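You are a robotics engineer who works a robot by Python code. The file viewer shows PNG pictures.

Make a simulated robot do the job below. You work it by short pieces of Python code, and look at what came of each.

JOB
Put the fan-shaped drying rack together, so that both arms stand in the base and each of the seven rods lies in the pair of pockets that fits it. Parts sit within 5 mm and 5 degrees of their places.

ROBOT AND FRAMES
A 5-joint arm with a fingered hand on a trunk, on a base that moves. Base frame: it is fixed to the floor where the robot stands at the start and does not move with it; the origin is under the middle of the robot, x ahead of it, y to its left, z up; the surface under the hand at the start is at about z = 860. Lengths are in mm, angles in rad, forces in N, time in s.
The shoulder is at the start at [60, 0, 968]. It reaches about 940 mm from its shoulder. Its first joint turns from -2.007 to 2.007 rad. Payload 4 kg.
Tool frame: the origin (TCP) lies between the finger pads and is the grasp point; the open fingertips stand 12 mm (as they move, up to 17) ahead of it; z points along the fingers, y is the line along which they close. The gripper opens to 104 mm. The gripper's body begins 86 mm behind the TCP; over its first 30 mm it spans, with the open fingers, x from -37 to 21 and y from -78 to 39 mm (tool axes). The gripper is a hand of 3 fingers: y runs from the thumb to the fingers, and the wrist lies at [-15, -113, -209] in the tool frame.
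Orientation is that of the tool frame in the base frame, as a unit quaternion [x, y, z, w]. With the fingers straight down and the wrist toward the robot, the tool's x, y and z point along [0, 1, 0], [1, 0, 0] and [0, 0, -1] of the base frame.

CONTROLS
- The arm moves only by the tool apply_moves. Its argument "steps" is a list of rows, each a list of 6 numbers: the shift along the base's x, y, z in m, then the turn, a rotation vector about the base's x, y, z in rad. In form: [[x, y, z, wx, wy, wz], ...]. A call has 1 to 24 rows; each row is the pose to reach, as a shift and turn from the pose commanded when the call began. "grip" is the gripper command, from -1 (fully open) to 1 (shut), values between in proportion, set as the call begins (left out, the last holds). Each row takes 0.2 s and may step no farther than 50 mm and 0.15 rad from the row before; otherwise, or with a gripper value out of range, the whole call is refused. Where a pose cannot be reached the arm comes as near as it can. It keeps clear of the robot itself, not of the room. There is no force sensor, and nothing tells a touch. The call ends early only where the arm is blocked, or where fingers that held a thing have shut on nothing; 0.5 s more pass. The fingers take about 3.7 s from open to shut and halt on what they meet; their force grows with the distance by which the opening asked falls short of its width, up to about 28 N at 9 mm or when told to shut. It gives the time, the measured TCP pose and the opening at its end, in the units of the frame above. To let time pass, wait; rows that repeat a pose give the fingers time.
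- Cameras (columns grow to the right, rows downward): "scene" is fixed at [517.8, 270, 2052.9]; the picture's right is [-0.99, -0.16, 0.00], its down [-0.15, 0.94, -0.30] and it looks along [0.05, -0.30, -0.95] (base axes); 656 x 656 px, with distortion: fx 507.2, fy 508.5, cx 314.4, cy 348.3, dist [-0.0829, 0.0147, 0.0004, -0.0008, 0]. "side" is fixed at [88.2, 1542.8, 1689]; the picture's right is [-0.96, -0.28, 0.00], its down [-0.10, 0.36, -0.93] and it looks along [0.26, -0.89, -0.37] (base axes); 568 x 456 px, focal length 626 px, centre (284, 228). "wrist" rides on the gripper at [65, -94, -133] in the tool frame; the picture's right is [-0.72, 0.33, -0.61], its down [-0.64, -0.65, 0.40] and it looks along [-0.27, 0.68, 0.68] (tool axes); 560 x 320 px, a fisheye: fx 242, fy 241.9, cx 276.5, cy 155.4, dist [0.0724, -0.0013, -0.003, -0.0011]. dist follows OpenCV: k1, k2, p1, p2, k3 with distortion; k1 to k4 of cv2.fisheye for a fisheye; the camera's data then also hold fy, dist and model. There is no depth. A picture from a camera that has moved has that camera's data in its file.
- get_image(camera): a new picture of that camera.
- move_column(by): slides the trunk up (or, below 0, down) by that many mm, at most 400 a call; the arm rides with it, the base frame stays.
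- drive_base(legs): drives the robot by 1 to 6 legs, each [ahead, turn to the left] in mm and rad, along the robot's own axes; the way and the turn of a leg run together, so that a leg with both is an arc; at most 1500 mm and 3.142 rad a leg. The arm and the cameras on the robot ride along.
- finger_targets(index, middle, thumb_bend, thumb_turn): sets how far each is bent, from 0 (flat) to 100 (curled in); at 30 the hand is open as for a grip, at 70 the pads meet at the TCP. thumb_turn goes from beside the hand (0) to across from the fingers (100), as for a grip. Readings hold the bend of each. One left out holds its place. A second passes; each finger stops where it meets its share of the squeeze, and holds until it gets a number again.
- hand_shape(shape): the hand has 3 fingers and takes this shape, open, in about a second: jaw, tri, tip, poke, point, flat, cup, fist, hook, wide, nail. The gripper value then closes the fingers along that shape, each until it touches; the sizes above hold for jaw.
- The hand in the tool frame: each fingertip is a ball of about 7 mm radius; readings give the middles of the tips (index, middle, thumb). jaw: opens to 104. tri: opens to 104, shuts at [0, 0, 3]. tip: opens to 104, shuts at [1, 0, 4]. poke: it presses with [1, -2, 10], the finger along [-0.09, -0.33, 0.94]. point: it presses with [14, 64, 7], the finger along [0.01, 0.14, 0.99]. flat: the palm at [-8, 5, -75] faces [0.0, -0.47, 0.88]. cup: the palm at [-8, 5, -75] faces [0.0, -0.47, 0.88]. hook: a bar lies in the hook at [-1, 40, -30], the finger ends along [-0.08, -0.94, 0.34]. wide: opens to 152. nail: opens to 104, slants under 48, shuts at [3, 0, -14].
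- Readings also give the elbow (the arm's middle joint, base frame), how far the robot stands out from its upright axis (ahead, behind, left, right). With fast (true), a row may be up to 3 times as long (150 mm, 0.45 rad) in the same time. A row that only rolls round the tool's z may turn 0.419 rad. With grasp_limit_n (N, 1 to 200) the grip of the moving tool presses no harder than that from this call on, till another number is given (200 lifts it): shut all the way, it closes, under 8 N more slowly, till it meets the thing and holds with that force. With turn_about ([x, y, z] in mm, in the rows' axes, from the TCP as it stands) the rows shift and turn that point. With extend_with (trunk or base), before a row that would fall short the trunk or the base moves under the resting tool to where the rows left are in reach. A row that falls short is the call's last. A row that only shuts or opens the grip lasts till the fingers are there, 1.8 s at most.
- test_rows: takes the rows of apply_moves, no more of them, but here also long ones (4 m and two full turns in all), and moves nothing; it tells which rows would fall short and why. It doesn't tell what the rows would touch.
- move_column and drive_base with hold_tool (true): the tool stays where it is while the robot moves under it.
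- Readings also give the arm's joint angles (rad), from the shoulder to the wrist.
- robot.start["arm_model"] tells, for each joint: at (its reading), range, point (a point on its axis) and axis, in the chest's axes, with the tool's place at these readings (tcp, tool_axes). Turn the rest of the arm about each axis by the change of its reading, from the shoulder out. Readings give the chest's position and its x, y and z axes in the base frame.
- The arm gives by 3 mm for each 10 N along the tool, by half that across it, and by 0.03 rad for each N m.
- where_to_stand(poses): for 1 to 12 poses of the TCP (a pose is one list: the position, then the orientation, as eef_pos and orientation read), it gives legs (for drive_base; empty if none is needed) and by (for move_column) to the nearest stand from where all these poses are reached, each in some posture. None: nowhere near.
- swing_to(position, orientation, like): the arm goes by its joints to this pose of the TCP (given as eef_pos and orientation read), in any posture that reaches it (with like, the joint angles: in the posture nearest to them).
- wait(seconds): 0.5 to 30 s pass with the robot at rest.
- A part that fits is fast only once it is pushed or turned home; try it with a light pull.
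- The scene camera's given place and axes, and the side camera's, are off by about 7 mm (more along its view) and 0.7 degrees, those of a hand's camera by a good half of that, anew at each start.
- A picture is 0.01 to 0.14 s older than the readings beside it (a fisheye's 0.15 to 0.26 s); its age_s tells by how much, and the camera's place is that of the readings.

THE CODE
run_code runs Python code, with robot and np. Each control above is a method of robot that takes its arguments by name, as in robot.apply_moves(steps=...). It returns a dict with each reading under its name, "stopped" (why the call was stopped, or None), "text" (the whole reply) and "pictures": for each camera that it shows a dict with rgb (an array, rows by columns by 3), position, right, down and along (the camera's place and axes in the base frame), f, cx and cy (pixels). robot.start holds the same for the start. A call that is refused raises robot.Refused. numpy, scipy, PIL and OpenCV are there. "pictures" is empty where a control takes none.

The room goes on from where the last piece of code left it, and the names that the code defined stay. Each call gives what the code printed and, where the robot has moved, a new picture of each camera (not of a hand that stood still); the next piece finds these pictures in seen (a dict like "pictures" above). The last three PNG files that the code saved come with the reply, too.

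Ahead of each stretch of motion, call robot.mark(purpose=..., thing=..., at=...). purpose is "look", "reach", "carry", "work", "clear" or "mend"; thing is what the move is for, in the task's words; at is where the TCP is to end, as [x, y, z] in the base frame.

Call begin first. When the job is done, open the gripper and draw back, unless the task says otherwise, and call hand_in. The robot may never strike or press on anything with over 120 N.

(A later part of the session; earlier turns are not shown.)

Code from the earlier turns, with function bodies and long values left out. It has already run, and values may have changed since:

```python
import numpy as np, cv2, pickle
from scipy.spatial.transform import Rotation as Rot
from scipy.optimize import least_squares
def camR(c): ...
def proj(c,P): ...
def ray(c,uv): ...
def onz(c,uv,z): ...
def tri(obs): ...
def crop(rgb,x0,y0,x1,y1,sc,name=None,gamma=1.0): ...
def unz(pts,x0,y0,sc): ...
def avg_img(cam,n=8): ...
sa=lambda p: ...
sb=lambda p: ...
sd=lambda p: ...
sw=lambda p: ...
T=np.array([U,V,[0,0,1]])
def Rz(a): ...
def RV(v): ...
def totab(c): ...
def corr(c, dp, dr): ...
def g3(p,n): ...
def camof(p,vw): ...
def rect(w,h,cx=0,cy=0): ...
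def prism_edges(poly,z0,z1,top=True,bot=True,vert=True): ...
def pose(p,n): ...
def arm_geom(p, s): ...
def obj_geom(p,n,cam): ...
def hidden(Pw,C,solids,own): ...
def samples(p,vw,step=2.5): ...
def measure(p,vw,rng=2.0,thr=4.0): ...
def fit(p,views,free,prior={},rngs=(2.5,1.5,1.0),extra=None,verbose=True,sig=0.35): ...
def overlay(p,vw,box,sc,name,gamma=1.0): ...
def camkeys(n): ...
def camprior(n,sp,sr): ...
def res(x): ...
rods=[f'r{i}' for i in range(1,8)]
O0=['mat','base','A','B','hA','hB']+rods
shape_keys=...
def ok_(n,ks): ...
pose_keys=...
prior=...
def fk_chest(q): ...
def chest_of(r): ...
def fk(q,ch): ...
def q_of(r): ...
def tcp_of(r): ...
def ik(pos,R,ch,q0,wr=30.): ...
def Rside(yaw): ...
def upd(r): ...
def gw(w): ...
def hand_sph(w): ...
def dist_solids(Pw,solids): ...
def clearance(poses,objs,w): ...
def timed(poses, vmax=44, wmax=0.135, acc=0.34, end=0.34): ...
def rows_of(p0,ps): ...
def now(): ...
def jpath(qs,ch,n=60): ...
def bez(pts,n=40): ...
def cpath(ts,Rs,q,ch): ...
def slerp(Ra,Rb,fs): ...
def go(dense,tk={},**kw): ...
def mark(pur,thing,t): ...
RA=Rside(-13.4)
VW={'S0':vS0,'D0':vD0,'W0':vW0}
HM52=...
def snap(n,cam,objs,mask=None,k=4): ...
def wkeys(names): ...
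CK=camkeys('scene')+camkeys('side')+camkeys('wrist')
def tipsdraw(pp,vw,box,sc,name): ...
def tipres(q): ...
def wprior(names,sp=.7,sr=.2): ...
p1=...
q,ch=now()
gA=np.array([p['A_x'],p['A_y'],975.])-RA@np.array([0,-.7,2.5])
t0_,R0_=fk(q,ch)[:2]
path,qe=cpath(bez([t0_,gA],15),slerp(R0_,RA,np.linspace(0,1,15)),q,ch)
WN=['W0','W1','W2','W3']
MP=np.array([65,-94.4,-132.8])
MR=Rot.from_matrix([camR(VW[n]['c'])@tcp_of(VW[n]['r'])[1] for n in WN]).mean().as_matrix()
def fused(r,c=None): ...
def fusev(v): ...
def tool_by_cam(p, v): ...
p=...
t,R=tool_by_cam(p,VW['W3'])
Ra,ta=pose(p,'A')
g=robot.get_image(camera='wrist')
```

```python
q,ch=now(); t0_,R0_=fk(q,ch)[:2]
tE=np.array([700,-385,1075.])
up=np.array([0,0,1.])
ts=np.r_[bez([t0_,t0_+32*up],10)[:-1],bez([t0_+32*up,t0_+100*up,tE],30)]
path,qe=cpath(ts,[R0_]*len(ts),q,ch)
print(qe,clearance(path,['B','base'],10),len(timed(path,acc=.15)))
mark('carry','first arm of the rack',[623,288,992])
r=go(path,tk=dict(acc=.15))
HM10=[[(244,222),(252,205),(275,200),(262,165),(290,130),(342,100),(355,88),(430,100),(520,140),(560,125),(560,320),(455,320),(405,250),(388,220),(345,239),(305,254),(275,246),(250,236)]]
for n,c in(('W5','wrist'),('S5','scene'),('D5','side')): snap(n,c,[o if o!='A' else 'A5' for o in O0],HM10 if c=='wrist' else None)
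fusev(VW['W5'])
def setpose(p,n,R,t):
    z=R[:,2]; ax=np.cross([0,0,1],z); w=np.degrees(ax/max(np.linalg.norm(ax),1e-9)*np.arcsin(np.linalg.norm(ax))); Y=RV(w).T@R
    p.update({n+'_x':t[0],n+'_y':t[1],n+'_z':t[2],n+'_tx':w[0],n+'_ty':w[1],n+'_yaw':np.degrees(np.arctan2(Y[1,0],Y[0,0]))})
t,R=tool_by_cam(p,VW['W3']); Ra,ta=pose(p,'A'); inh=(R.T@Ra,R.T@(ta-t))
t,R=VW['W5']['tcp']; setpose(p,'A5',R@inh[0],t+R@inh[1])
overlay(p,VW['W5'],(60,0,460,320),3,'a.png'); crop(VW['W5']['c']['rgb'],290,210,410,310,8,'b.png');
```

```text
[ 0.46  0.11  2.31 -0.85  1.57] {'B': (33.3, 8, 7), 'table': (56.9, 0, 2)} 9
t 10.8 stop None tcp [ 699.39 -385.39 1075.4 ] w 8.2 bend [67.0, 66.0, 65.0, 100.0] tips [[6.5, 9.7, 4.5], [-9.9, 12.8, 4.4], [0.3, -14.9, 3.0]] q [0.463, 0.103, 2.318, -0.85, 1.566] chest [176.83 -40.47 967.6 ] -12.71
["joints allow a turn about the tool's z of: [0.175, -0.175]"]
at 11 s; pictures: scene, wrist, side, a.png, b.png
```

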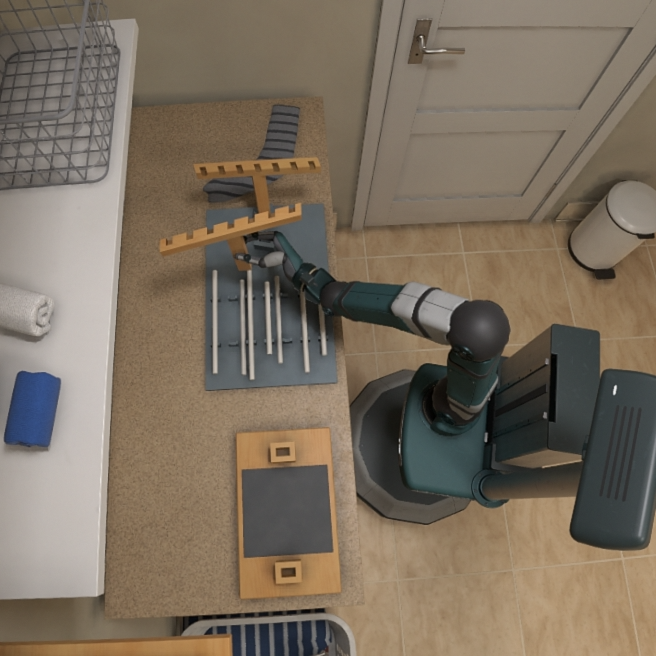

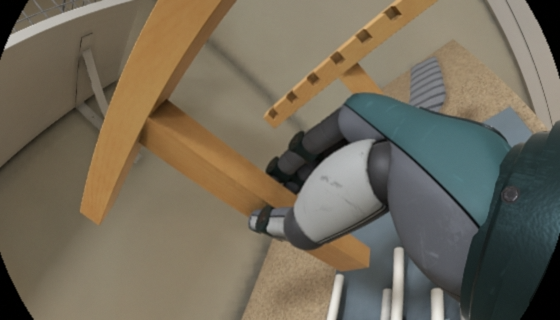

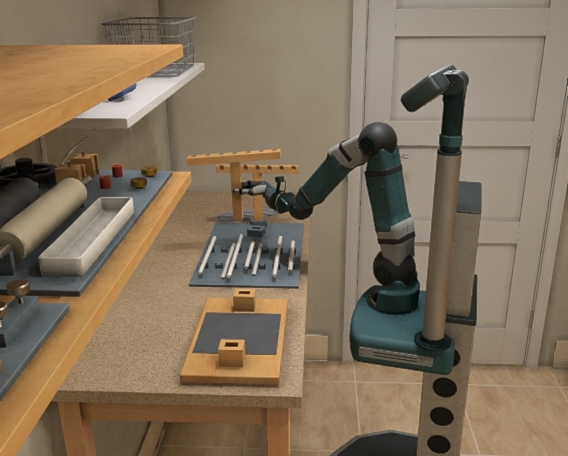

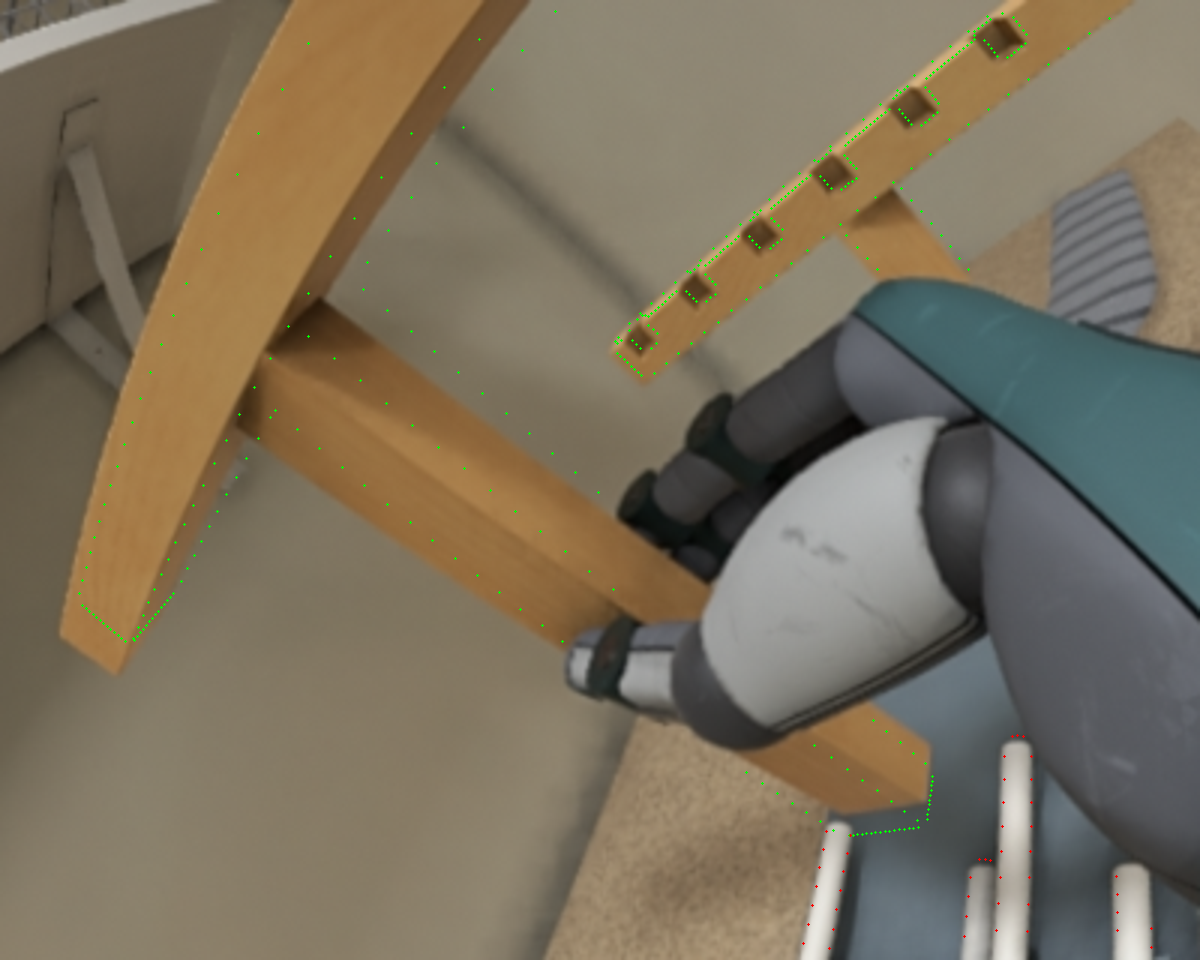

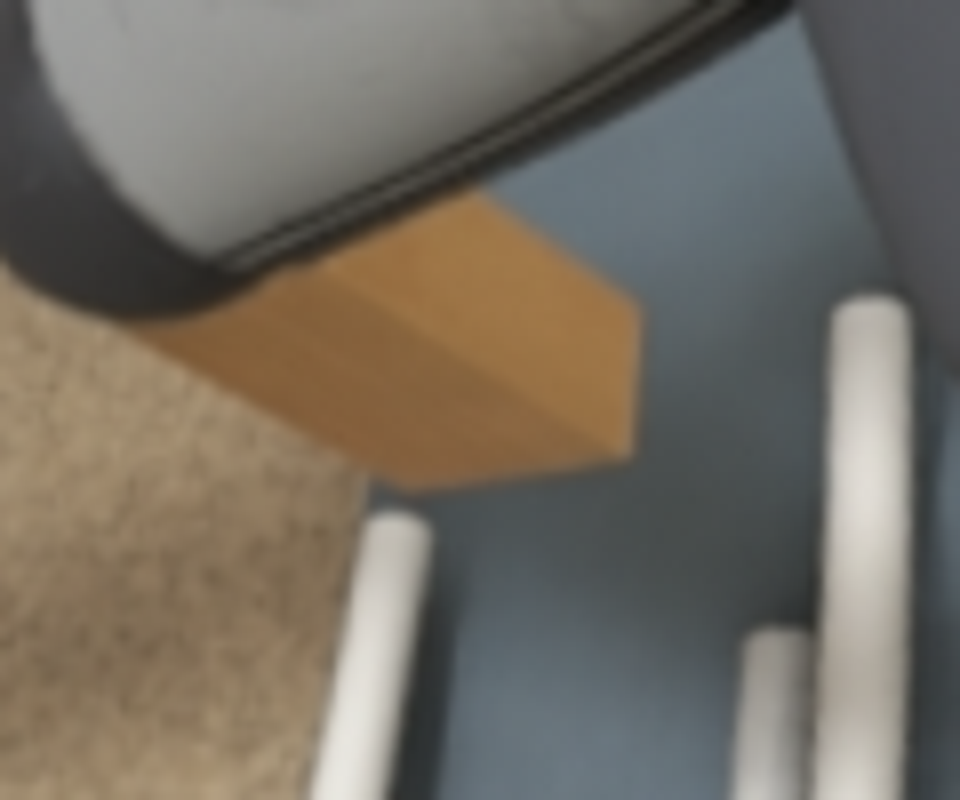

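```python
P6='x y z yaw tx ty'
t,R=VW['W5']['tcp']; D=RV([0,0,-4.2]); setpose(p,'A5',R@D@inh[0],t+R@(D@inh[1]+[0,-1,0]))
p=fit(p,[VW[n] for n in('W5','S5','D5')],ok_('A5',P6),rngs=(6,4,3,2))
WN=['W0','W1','W2','W3','W5']
p=fit(p,[VW[n] for n in['S1','D1','S5','D5']+WN],CK+wkeys(WN)+shape_keys+pose_keys+ok_('A5',P6)+['A_z','B_z'],{**prior,**wprior(WN,1.2,.2)},rngs=(2,1,1),extra=tipres)
def inhand(p,v,n):
    t,R=tool_by_cam(p,v); Ra,ta=pose(p,n); print('in hand: foot',R.T@(ta-t),'turn (tool axes)',np.degrees(Rot.from_matrix(R.T@Ra@Rside(0)).as_rotvec()),'tool off',t-v['tcp'][0],np.degrees(Rot.from_matrix(R@v['tcp'][1].T).as_rotvec())); return R.T@Ra,R.T@(ta-t)
inh=inhand(p,VW['W5'],'A5')
for n in WN:
    t,R=tool_by_cam(p,VW[n]); print(n,t-VW[n]['tcp'][0],np.degrees(Rot.from_matrix(R@VW[n]['tcp'][1].T).as_rotvec()))
overlay(p,VW['W5'],(60,0,460,320),3,'a.png');overlay(p,VW['S5'],(150,145,330,280),6,'b.png');
```

```text
[(335, 0.32), (1134, 0.12), (861, 0.17)]
A5_x=701.29(0.13), A5_y=-393.54(0.13), A5_z=969.09(0.04), A5_yaw=-1.30(0.05), A5_tx=-5.65(0.04), A5_ty=-0.17(0.03)
[(1245, 0.11), (832, 0.14), (1125, 0.11), (846, 0.16), (887, 0.1), (429, 0.07), (358, 0.07), (300, 0.07), (311, 0.12)]
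scene_px=-1.97(1.35), scene_py=-5.05(1.27), scene_pz=-11.51(1.14), scene_rx=-0.78(0.05), scene_ry=0.00(0.05), scene_rz=-0.56(0.09), side_px=0.82(3.12), side_py=-1.71(1.14), side_pz=3.72(1.87), side_rx=0.07(0.03), side_ry=-0.20(0.09), side_rz=0.51(0.06), wrist_px=1.69(0.62), wrist_py=3.02(0.55), wrist_pz=3.88(1.03), wrist_rx=0.17(0.10), wrist_ry=-0.44(0.10), wrist_rz=0.19(0.10), W0_px=0.51(0.71), W0_py=0.43(0.72), W0_pz=-0.14(0.62), W0_rx=-0.03(0.13), W0_ry=-0.10(0.10), W0_rz=0.18(0.10), W1_px=-1.28(0.60), W1_py=-0.80(0.64), W1_pz=-0.03(0.63), W1_rx=-0.10(0.10), W1_ry=0.30(0.10), W1_rz=-0.35(0.09), W2_px=-1.05(0.55), W2_py=2.20(0.55), W2_pz=1.99(0.55), W2_rx=0.04(0.10), W2_ry=-0.05(0.09), W2_rz=0.14(0.09), W3_px=0.80(0.55), W3_py=-1.02(0.56), W3_pz=-1.77(0.56), W3_rx=0.04(0.11), W3_ry=-0.13(0.10), W3_rz=0.23(0.09), W5_px=1.15(0.61), W5_py=-0.12(0.58), W5_pz=0.13(0.62), W5_rx=0.11(0.11), W5_ry=-0.22(0.10), W5_rz=-0.12(0.09), mw=320.51(0.33), ml=502.59(0.56), bw=216.33(0.23), bl=356.50(0.34), dw=196.11(0.21), dl=190.41(0.21), su=53.62(0.17), sv=42.10(0.16), sd=125.04(0.09), sh=45.25(0.16), hu=30.37(0.36), hv=18.09(0.26), H=222.26(0.51), hb=23.73(0.06), slope=0.25(0.00), Lb=137.80(0.15), vo=12.87(0.13), vi=-13.27(0.13), pw=12.83(0.13), pb=2.57(0.17), bs=0.25(0.02), pd=12.77(0.09), pitch=39.98(0.04), pu=29.90(0.10), pv=18.03(0.10), ou=53.77(0.20), ov=41.67(0.23), oh=24.27(0.13), rr=5.35(0.02), L1=266.71(0.49), L2=245.96(0.49), L3=307.47(0.50), L4=186.97(0.50), L5=227.23(0.51), L6=287.20(0.47), L7=207.58(0.51), mat_x=654.51(0.51), mat_y=-373.23(0.88), mat_z=870.04(0.76), mat_yaw=0.35(0.10), base_x=626.98(1.10), base_y=163.48(0.93), base_z=886.28(0.77), base_yaw=0.50(0.10), A_x=656.52(0.49), A_y=-509.58(0.90), A_yaw=-13.52(0.14), A_tx=-0.08(0.08), A_ty=-0.15(0.05), B_x=657.08(0.53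), B_y=-589.29(0.93), B_yaw=14.54(0.14), B_tx=-0.01(0.09), B_ty=-0.13(0.05), hA_x=656.17(0.50), hA_y=-509.18(0.89), hA_yaw=-13.90(0.20), hB_x=656.89(0.58), hB_y=-589.25(0.97), hB_yaw=13.66(1.05), r1_x=786.24(0.58), r1_y=-293.79(0.98), r1_z=890.43(0.79), r1_yaw=0.48(0.10), r2_x=718.77(0.57), r2_y=-280.32(0.93), r2_z=876.87(0.82), r2_yaw=0.44(0.11), r3_x=698.56(0.55), r3_y=-294.52(0.92), r3_z=889.62(0.79), r3_yaw=0.50(0.10), r4_x=654.24(0.54), r4_y=-294.59(0.90), r4_z=890.36(0.79), r4_yaw=0.45(0.11), r5_x=629.80(0.54), r5_y=-295.52(0.89), r5_z=876.15(0.82), r5_yaw=0.42(0.11), r6_x=566.34(0.52), r6_y=-295.59(0.85), r6_z=890.19(0.79), r6_yaw=0.50(0.10), r7_x=522.28(0.52), r7_y=-296.07(0.85), r7_z=889.79(0.88), r7_yaw=0.49(0.11), A5_x=700.67(0.52), A5_y=-393.79(0.94), A5_z=971.71(0.83), A5_yaw=-1.22(0.14), A5_tx=-5.63(0.07), A5_ty=-0.13(0.07), A_z=871.25(0.88), B_z=871.39(0.88)
in hand: foot [-103.15    6.49    2.39] turn (tool axes) [ 0.88  0.36 -5.14] tool off [-0.43 -0.57 -0.17] [-0.24 -0.09  0.09]
W0 [-0.55  0.05 -0.04] [ 0.16 -0.1  -0.1 ]
W1 [-0.17 -0.17  0.49] [ 0.08  0.46 -0.03]
W2 [ 2.97 -0.52 -0.95] [ 0.01 -0.15 -0.04]
W3 [-1.7   0.78  1.01] [ 0.01 -0.27 -0.  ]
W5 [-0.43 -0.57 -0.17] [-0.24 -0.09  0.09]
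at 11 s; pictures: a.png, b.png
```

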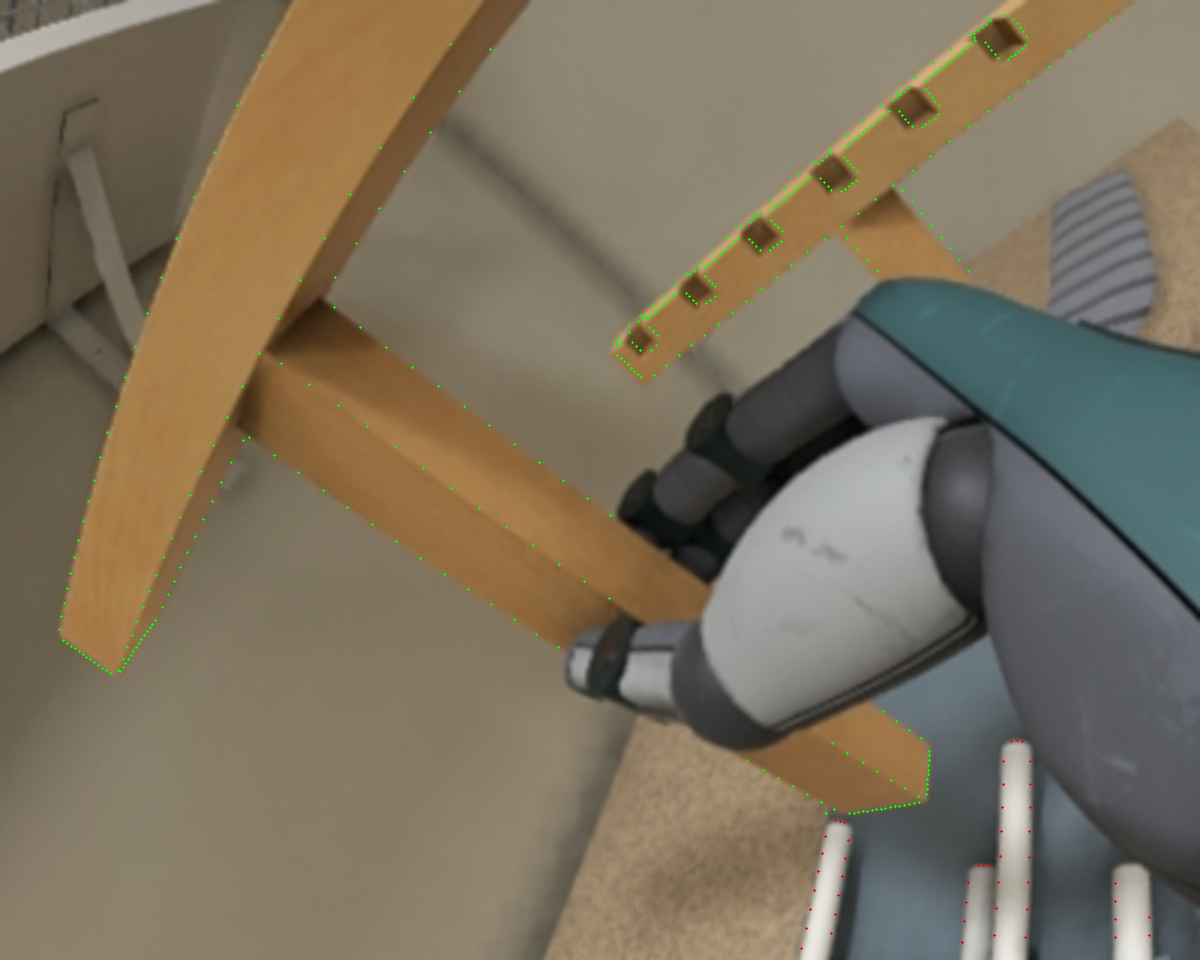

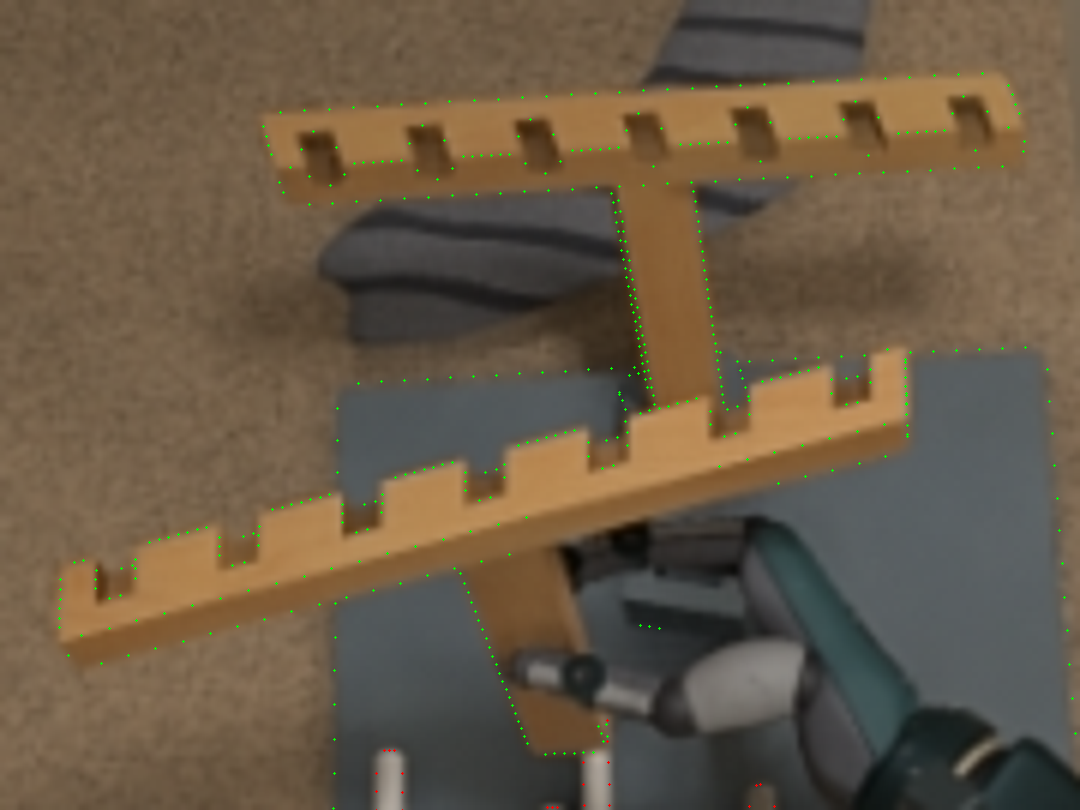

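```python
def head(ch): return np.degrees(np.arctan2(ch[1][1,0],ch[1][0,0]))
def drive_sim(ch,legs,f=1.):
    c=ch[0].copy(); h=np.radians(head(ch))
    for s_,a in legs:
        s_*=f;a*=f
        k=s_*(np.sinc(a/2/np.pi)); c[:2]+=k*np.array([np.cos(h+a/2),np.sin(h+a/2)]); h+=a
    return c,Rz(np.degrees(h))
def tool_for(Rp,tp,inh):
    R=Rp@inh[0].T; return tp-R@inh[1],R
Rb,tb=pose(p,'base'); sockA=tb+Rb@[0,125,p['sh']]; sockB=tb+Rb@[0,-125,p['sh']]
tT,RT=tool_for(Rb,sockA,inh); print(sockA,tT)
q,ch=now(); t0_,R0_=fk(q,ch)[:2]
for legs in ([[-110,np.radians(-70)]],[[0,np.radians(-35)],[-130,np.radians(-35)]],[[0,np.radians(-32)],[-150,np.radians(-39)]]):
    print(legs); c=ch
    for l in legs:
        for f in (.25,.5,.75,1):
            c1=drive_sim(c,[l],f); qq,e,er=ik(t0_,R0_,c1,q); print('  ',c1[0],round(head(c1),1),er[2].round(2))
        c=c1
    for d in (-560,-600,-640,-680):
        c2=drive_sim(c,[[d,0]]); print('   back',d,c2[0],fk(qq,c2)[0],ik(tT,RT,c2,qq)[::2])
```

```text
[625.88 288.47 931.54] [ 624.2   285.7  1034.87]
[[-110, np.float64(-1.2217304763960306)]]
   [151.34 -30.45 967.6 ] -30.2 2.48
   [130.03 -13.22 967.6 ] -47.7 4.06
   [114.9    9.61 967.6 ] -65.2 4.67
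   [107.33  35.93 967.6 ] -82.7 4.4
   back -560 [ 36.22 591.4  967.6 ] [ 628.23  170.   1075.4 ] (array([-0.99,  0.31,  2.14, -0.82,  1.64]), array([ 0.32, -0.16, 11.13]))
   back -600 [ 31.15 631.08 967.6 ] [ 623.15  209.68 1075.4 ] (array([-0.94,  0.35,  2.07, -0.79,  1.64]), array([ 0.24, -0.13,  8.2 ]))
   back -640 [ 26.07 670.76 967.6 ] [ 618.07  249.35 1075.4 ] (array([-0.89,  0.4 ,  1.98, -0.76,  1.64]), array([ 0.16, -0.1 ,  5.47]))
   back -680 [ 20.99 710.43 967.6 ] [ 612.99  289.03 1075.4 ] (array([-0.84,  0.46,  1.89, -0.72,  1.64]), array([ 0.08, -0.06,  2.93]))
[[0, np.float64(-0.6108652381980153)], [-130, np.float64(-0.6108652381980153)]]
   [176.83 -40.47 967.6 ] -21.5 0.86
   [176.83 -40.47 967.6 ] -30.2 1.76
   [176.83 -40.47 967.6 ] -39.0 2.68
   [176.83 -40.47 967.6 ] -47.7 3.6
   [156.88 -14.85 967.6 ] -56.5 3.55
   [141.05  13.5  967.6 ] -65.2 3.05
   [129.72  43.93 967.6 ] -74.0 2.17
   [123.16  75.72 967.6 ] -82.7 0.97
   back -560 [ 52.06 631.19 967.6 ] [ 628.27  170.06 1075.4 ] (array([-0.92,  0.31,  2.13, -0.81,  1.64]), array([ 0.2 , -0.12,  7.27]))
   back -600 [ 46.98 670.87 967.6 ] [ 623.19  209.74 1075.4 ] (array([-0.87,  0.36,  2.05, -0.78,  1.64]), array([ 0.12, -0.08,  4.5 ]))
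   back -640 [ 41.9  710.55 967.6 ] [ 618.11  249.42 1075.4 ] (array([-0.83,  0.42,  1.96, -0.75,  1.64]), array([ 0.05, -0.04,  1.93]))
   back -680 [ 36.82 750.22 967.6 ] [ 613.03  289.09 1075.4 ] (array([-0.79,  0.48,  1.86, -0.71,  1.64]), array([-0.01,  0.01, -0.45]))
[[0, np.float64(-0.5585053606381855)], [-150, np.float64(-0.6806784082777885)]]
   [176.83 -40.47 967.6 ] -20.7 0.78
   [176.83 -40.47 967.6 ] -28.7 1.6
   [176.83 -40.47 967.6 ] -36.7 2.45
   [176.83 -40.47 967.6 ] -44.7 3.29
   [152.55 -11.95 967.6 ] -54.5 3.38
   [133.44  20.27 967.6 ] -64.2 2.88
   [120.07  55.25 967.6 ] -74.0 1.9
   [112.81  92.   967.6 ] -83.7 0.52
   back -560 [ 51.42 648.62 967.6 ] [ 637.98  171.23 1075.4 ] (array([-0.92,  0.33,  2.1 , -0.8 ,  1.64]), array([ 0.17, -0.1 ,  6.01]))
   back -600 [ 47.03 688.38 967.6 ] [ 633.6   210.99 1075.4 ] (array([-0.87,  0.39,  2.02, -0.77,  1.64]), array([ 0.09, -0.06,  3.29]))
   back -640 [ 42.65 728.14 967.6 ] [ 629.21  250.75 1075.4 ] (array([-0.82,  0.44,  1.92, -0.74,  1.64]), array([ 0.02, -0.02,  0.76]))
   back -680 [ 38.26 767.9  967.6 ] [ 624.83  290.51 1075.4 ] (array([-0.78,  0.5 ,  1.82, -0.69,  1.64]), array([-0.04,  0.03, -1.58]))
at 11 s; pictures: none, as the robot has not moved
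```

```python
mark('carry','first arm of the rack',tT-[0,0,45])
r=upd(robot.drive_base(legs=[[0,float(np.radians(-35))],[-130,float(np.radians(-37))]],hold_tool=True))
```

```text
t 12.5 stop None tcp [ 699.1  -385.73 1074.3 ] w 7.8 bend [67.0, 66.0, 64.0, 100.0] tips [[6.5, 9.7, 4.5], [-11.4, 12.3, 3.8], [0.3, -14.9, 3.0]] q [0.363, 0.099, 2.325, -0.853, 1.562] chest [176.83 -40.47 967.6 ] -17.88
['cut short: leg 1']
at 13 s; pictures: scene, wrist, side
```

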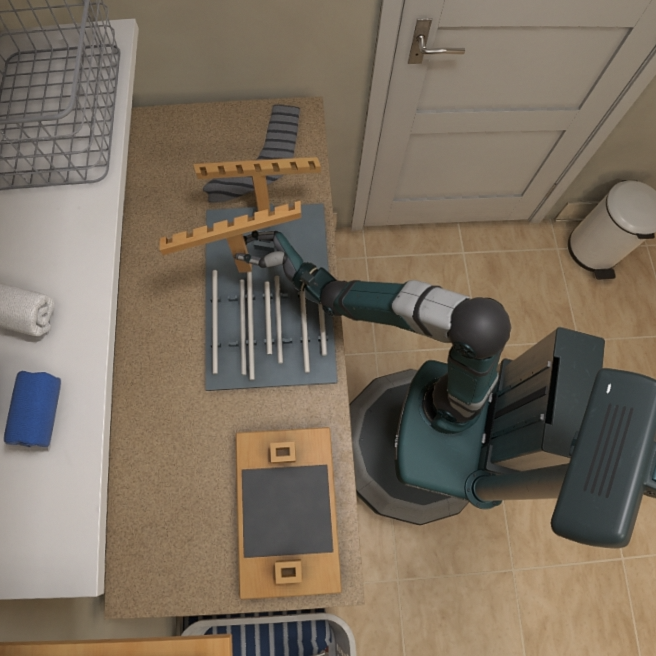

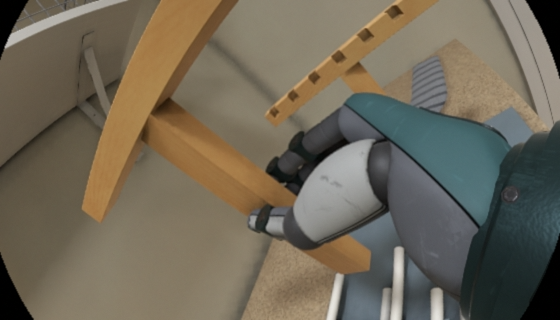

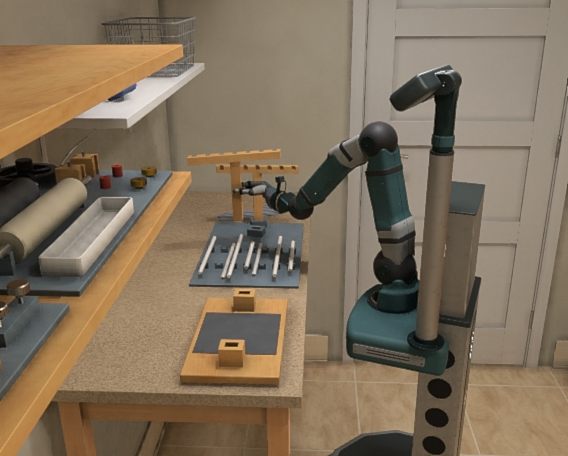

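```python
STATIC=['mat','base','hA','hB','B']+rods
def track(tag,part,inh,static=None,rngs=(4,3,2,1.2,1),show=True):
    global p
    static=static or STATIC; n=part+tag; vs=[]
    for a,c in(('W','wrist'),('S','scene'),('D','side')):
        v=snap(a+tag,c,static+[n],HM10 if c=='wrist' else None); v['skip']=['mat']; vs.append(v)
    fusev(vs[0]); t,R=vs[0]['tcp']; setpose(p,n,R@inh[0],t+R@inh[1])
    pr=wprior(['W'+tag],1.5,.25)
    p=fit(p,vs,ok_(n,P6)+wkeys(['W'+tag]),pr,rngs=rngs)
    if show: overlay(p,vs[0],(60,0,460,320),3,'a.png')
    return inhand(p,vs[0],n)
inh=track('6','A',inh)
tT,RT=tool_for(Rb,sockA,inh)
q,ch=now()
def plan_stand(ch,first,tT,RT,q0,d0):
    from scipy.optimize import brentq
    c=drive_sim(ch,first); d=brentq(lambda d:ik(tT,RT,drive_sim(c,[[d,0]]),q0)[2][2],d0-200,d0+200)
    return first+[[float(d),0]],drive_sim(c,[[d,0]])
legs,c2=plan_stand(ch,[[-150,float(np.radians(-70))]],tT,RT,[-.8,.4,2,-.8,1.6],-620)
qT,e,er=ik(tT+[0,0,45],RT,c2,[-.8,.4,2,-.8,1.6]); print(legs,c2[0],head(c2),qT,e,er)
path=jpath([q,qT],ch); print(np.array([x[0] for x in timed(path)]),clearance(path,STATIC,10))
c=ch
for l in legs:
    for f in(.33,.66,1): print(fk(qT,drive_sim(c,[l],f))[0])
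    c=drive_sim(c,[l])
```

```text
[(354, 0.11), (1026, 0.11), (747, 0.16)]
A6_x=699.12(0.12), A6_y=-389.93(0.20), A6_z=971.88(0.11), A6_yaw=-1.06(0.06), A6_tx=-3.71(0.04), A6_ty=0.39(0.04), W6_px=-0.28(0.23), W6_py=-0.76(0.20), W6_pz=-0.52(0.15), W6_rx=0.31(0.04), W6_ry=0.06(0.04), W6_rz=0.13(0.02)
in hand: foot [-103.34    3.24    1.34] turn (tool axes) [ 0.91 -0.2  -3.33] tool off [-0.83 -0.77  1.31] [-0.08 -0.16 -0.29]
[[-150, -1.2217304763960306], [-654.0594173138705, 0]] [ 67.65 725.45 967.6 ] -87.88094168929113 [-0.88  0.33  1.97 -0.69  1.62] [-0. -0.  0.] [ 0.  0. -0.]
[[ 709.05 -375.09 1074.54]
 [ 728.12 -353.06 1075.01]
 [ 754.07 -318.96 1075.66]
 [ 777.35 -282.99 1076.25]
 [ 797.93 -245.41 1076.79]
 [ 815.64 -206.39 1077.28]
 [ 830.5  -166.2  1077.72]
 [ 842.42 -125.04 1078.11]
 [ 851.35  -83.13 1078.47]
 [ 857.32  -40.7  1078.77]
 [ 860.32    2.04 1079.04]
 [ 860.31   44.9  1079.26]
 [ 857.35   87.65 1079.45]
 [ 851.49  130.1  1079.6 ]
 [ 842.79  172.05 1079.7 ]
 [ 831.29  213.34 1079.78]
 [ 817.07  253.76 1079.81]
 [ 800.22  293.16 1079.82]
 [ 787.31  319.29 1079.8 ]
 [ 780.42  332.13 1079.79]] {}
[ 835.37   89.62 1079.88]
[ 790.78 -155.02 1079.88]
[ 648.4  -367.89 1079.88]
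[ 640.42 -152.2  1079.88]
[ 632.44   63.5  1079.88]
[ 624.21  285.72 1079.88]
at 13 s; pictures: a.png
```

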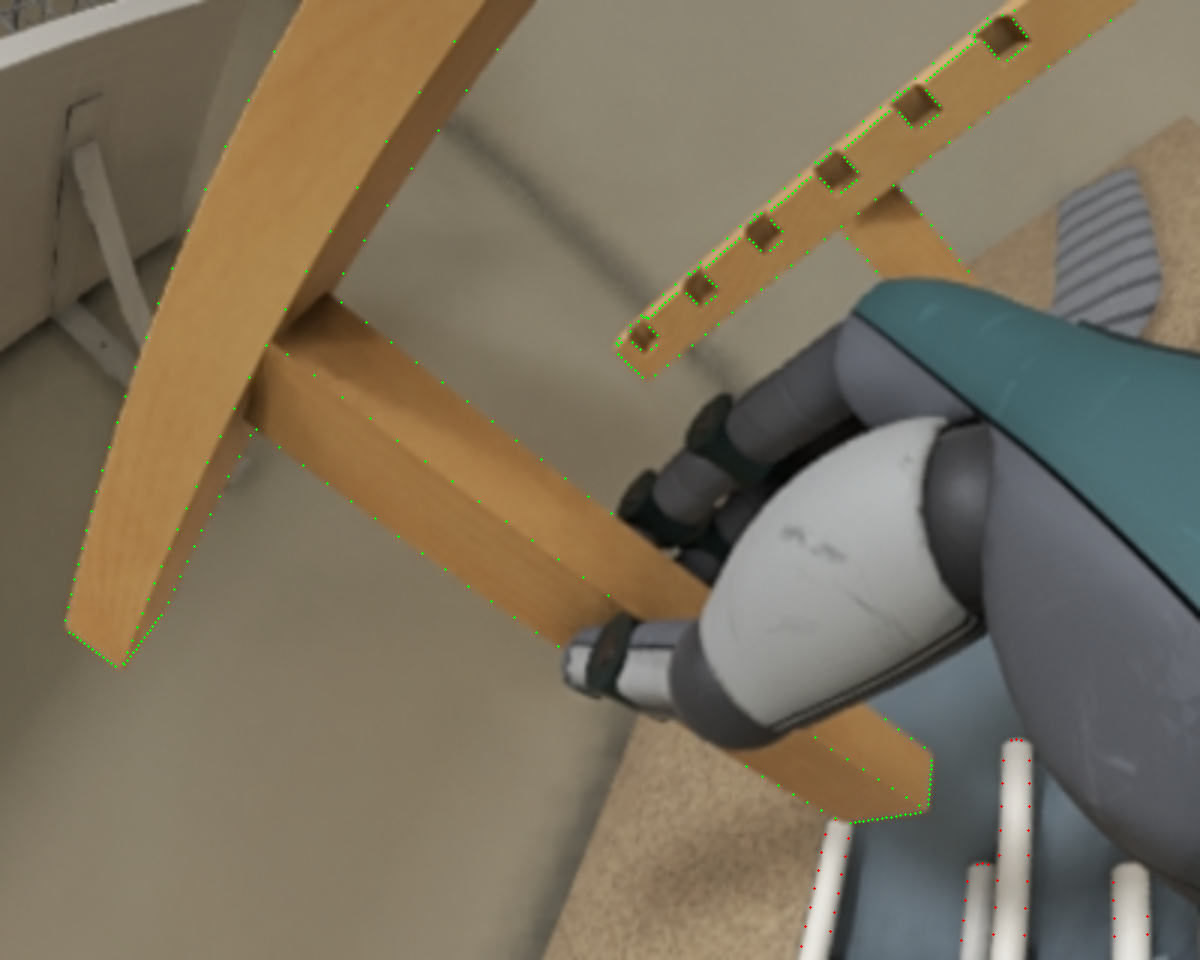

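```python
qS=qT*0.3+q*0.7; qS[0]=-0.85; qS[4]=qT[4]; qS[3]=qT[1:4].sum()-qS[1]-qS[2]
path=jpath([q,qS],ch); print(path[-1][0])
mark('carry','first arm of the rack',tT-[0,0,45])
r=go(path,tk=dict(vmax=48,acc=.25,end=.25))
assert not r['stopped'] and r['width']>4
r=upd(robot.drive_base(legs=legs))
inh=track('7','A',inh)
```

```text
[ 731.41  278.09 1073.19]
t 16.5 stop None tcp [ 731.38  279.24 1074.1 ] w 7.7 bend [66.0, 68.0, 64.0, 100.0] tips [[6.3, 10.9, 4.1], [-11.0, 11.5, 3.6], [0.3, -16.1, 3.3]] q [-0.848, 0.168, 2.217, -0.777, 1.616] chest [176.78 -40.25 967.6 ] -17.85
["joints allow a turn about the tool's z of: [0.175, -0.175]"]
t 23.3 stop None tcp [ 559.56  310.99 1072.8 ] w 7.6 bend [67.0, 66.0, 64.0, 100.0] tips [[6.3, 10.9, 4.1], [-11.2, 11.7, 4.3], [0.1, -15.1, 3.3]] q [-0.85, 0.168, 2.217, -0.777, 1.616] chest [ 73.9  726.84 967.4 ] -88.44
[(503, 0.11), (1126, 0.11), (709, 0.17)]
A7_x=560.32(0.12), A7_y=316.19(0.16), A7_z=970.02(0.09), A7_yaw=-1.70(0.04), A7_tx=1.72(0.04), A7_ty=0.12(0.04), W7_px=-0.49(0.17), W7_py=-1.35(0.13), W7_pz=-0.98(0.12), W7_rx=-0.05(0.02), W7_ry=-0.09(0.02), W7_rz=0.36(0.03)
in hand: foot [-103.66    0.91    1.24] turn (tool axes) [ 1.07 -0.4  -1.88] tool off [-0.6   0.14  1.75] [ 0.23 -0.3  -0.02]
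at 23 s; pictures: scene, wrist, side, a.png
```

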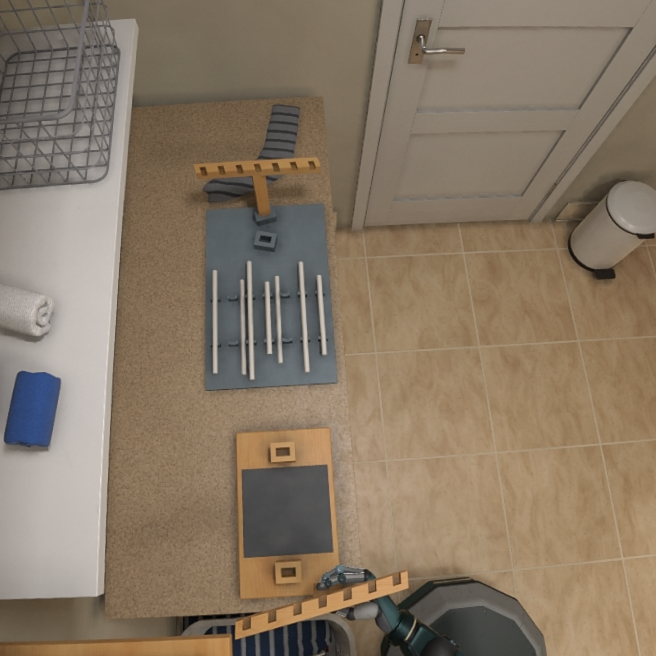

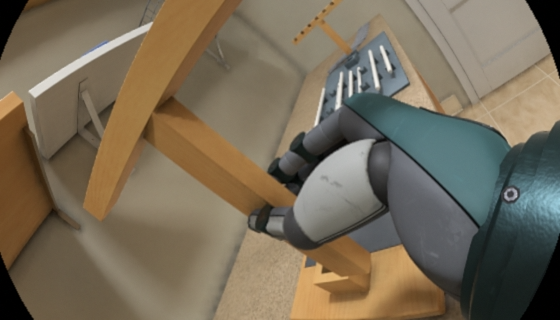

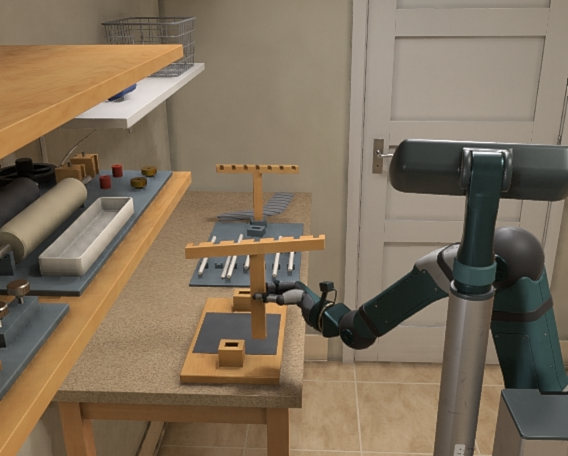

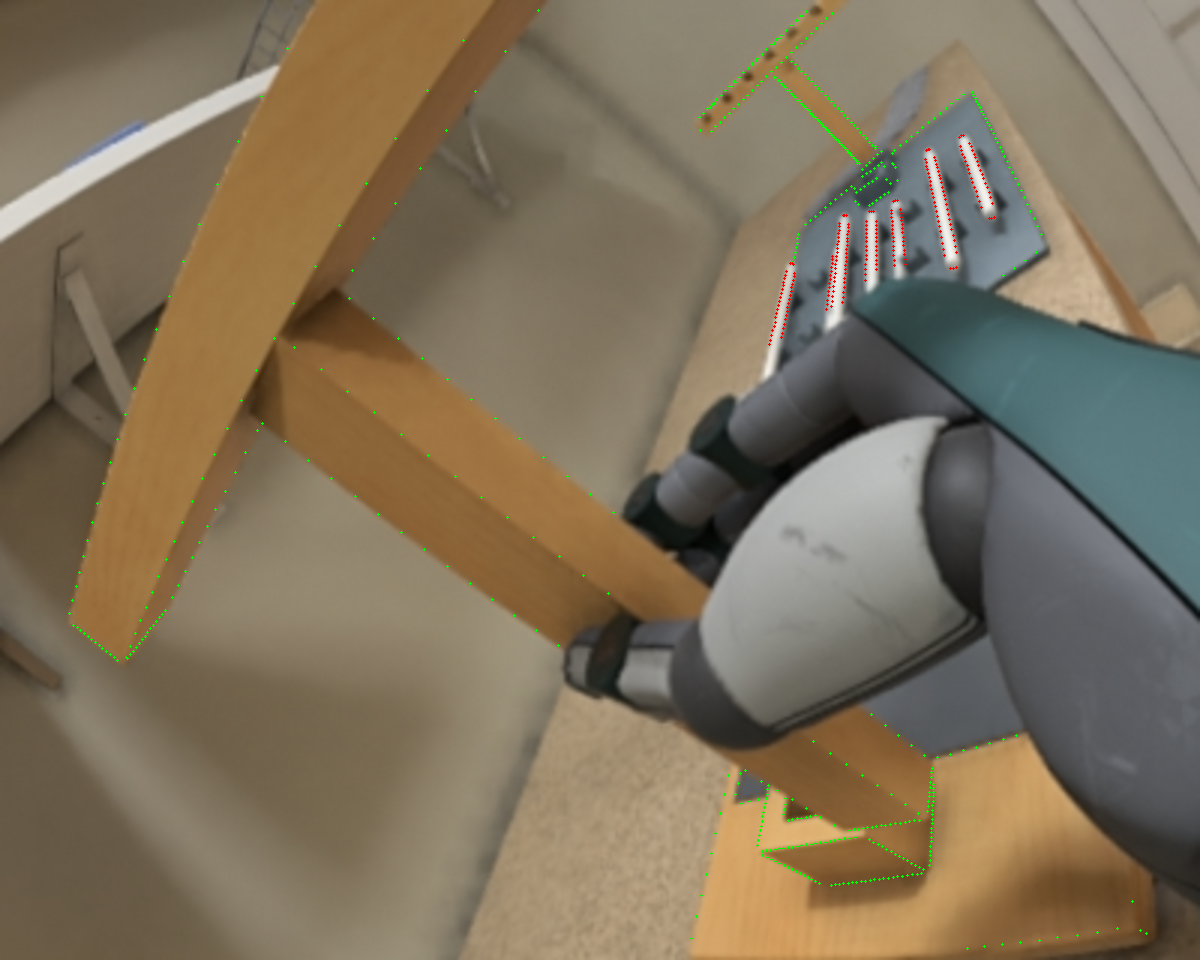

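```python
def part_path(keys,inh,q,ch,n=12):
    # keys: list of (R, foot); the foot's position is met exactly, the yaw as well as the arm can
    out=[]
    for (Ra,ta),(Rc,tc) in zip(keys[:-1],keys[1:]):
        for f,Rp in zip(np.linspace(0,1,n),slerp(Ra,Rc,np.linspace(0,1,n))):
            q,yerr=ik_part(Rp,ta+(tc-ta)*f,inh,ch,q); out.append(fk(q,ch)[:2])
        print('yaw err',round(yerr,2),end='; ')
    return out,q
def ik_part(Rp,tp,inh,ch,q):
    def fn(q):
        t,R,_=fk(q,ch); w=Rot.from_matrix(Rp.T@R@inh[0]).as_rotvec(); return np.r_[t+R@inh[1]-tp,w*[100,100,1]]
    o=least_squares(fn,q); return o.x,np.degrees(o.fun[5])
q,ch=now(); t0_,R0_=fk(q,ch)[:2]; cur=(R0_@inh[0],t0_+R0_@inh[1])
Rl=Rb@RV([-7,-4.5,0]); cn=np.array([-15,9,0.])
def lean_foot(sock,Rl,back,z): return sock+Rb@(cn+[back,-back,z])-Rl@cn
print(ik_part(Rb,sockA,inh,ch,q),ik_part(Rl,lean_foot(sockA,Rl,2,4),inh,ch,q))
path,qe=part_path([cur,(Rl,lean_foot(sockA,Rl,2,6))],inh,q,ch); print(clearance(path,STATIC,10))
```

```text
(array([-0.88,  0.41,  2.01, -0.84,  1.6 ]), np.float64(-0.21829852920108683)) (array([-0.89,  0.45,  2.05, -1.05,  1.55]), np.float64(-0.028141948995419653))
yaw err -0.03; {}
at 23 s; pictures: none, as the robot has not moved
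```

```python
r=go(path,tk=dict(vmax=30,end=.25))
inh=track('8','A',inh)
def rel(n,sock):
    Ra,ta=pose(p,n); Rb,tb=pose(p,'base')
    print('foot rel',Rb.T@(ta-sock),'rot',np.degrees(Rot.from_matrix(Rb.T@Ra).as_rotvec()))
    print('corners',[(Rb.T@(ta+Ra@[a*15,b*9,0]-sock)-[a*15,b*9,0]) for a,b in((-1,1),(1,1),(-1,-1),(1,-1))])
rel('A8',sockA)
overlay(p,VW['W8'],(295,215,415,315),8,'b.png'); overlay(p,VW['D8'],(200,320,270,380),12,'c.png');
```

```text
t 24.9 stop None tcp [ 615.76  296.07 1040.6 ] w 7.6 bend [67.0, 66.0, 64.0, 100.0] tips [[6.3, 10.9, 4.1], [-11.2, 11.7, 4.3], [0.1, -15.1, 3.3]] q [-0.888, 0.443, 2.051, -1.047, 1.553] chest [ 73.92 726.93 967.4 ] -88.47
["joints allow a turn about the tool's z of: [0.175, -0.175]"]
[(503, 0.11), (1057, 0.11), (637, 0.16)]
A8_x=627.54(0.12), A8_y=286.69(0.12), A8_z=940.64(0.08), A8_yaw=0.28(0.05), A8_tx=-7.02(0.04), A8_ty=-5.38(0.04), W8_px=-2.09(0.16), W8_py=-1.88(0.12), W8_pz=-0.18(0.10), W8_rx=-0.16(0.03), W8_ry=0.02(0.03), W8_rz=0.23(0.03)
in hand: foot [-103.88    1.18    1.91] turn (tool axes) [ 0.96  0.26 -2.23] tool off [0.34 0.2  2.58] [ 0.26 -0.09  0.08]
foot rel [ 1.64 -1.8   9.1 ] rot [-7.06 -5.33 -0.22]
corners [array([ 1.79, -1.89,  6.6 ]), array([ 1.66, -1.84,  9.39]), array([ 1.62, -1.76,  8.81]), array([ 1.49, -1.7 , 11.6 ])]
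at 25 s; pictures: scene, wrist, side, a.png, b.png, c.png
```

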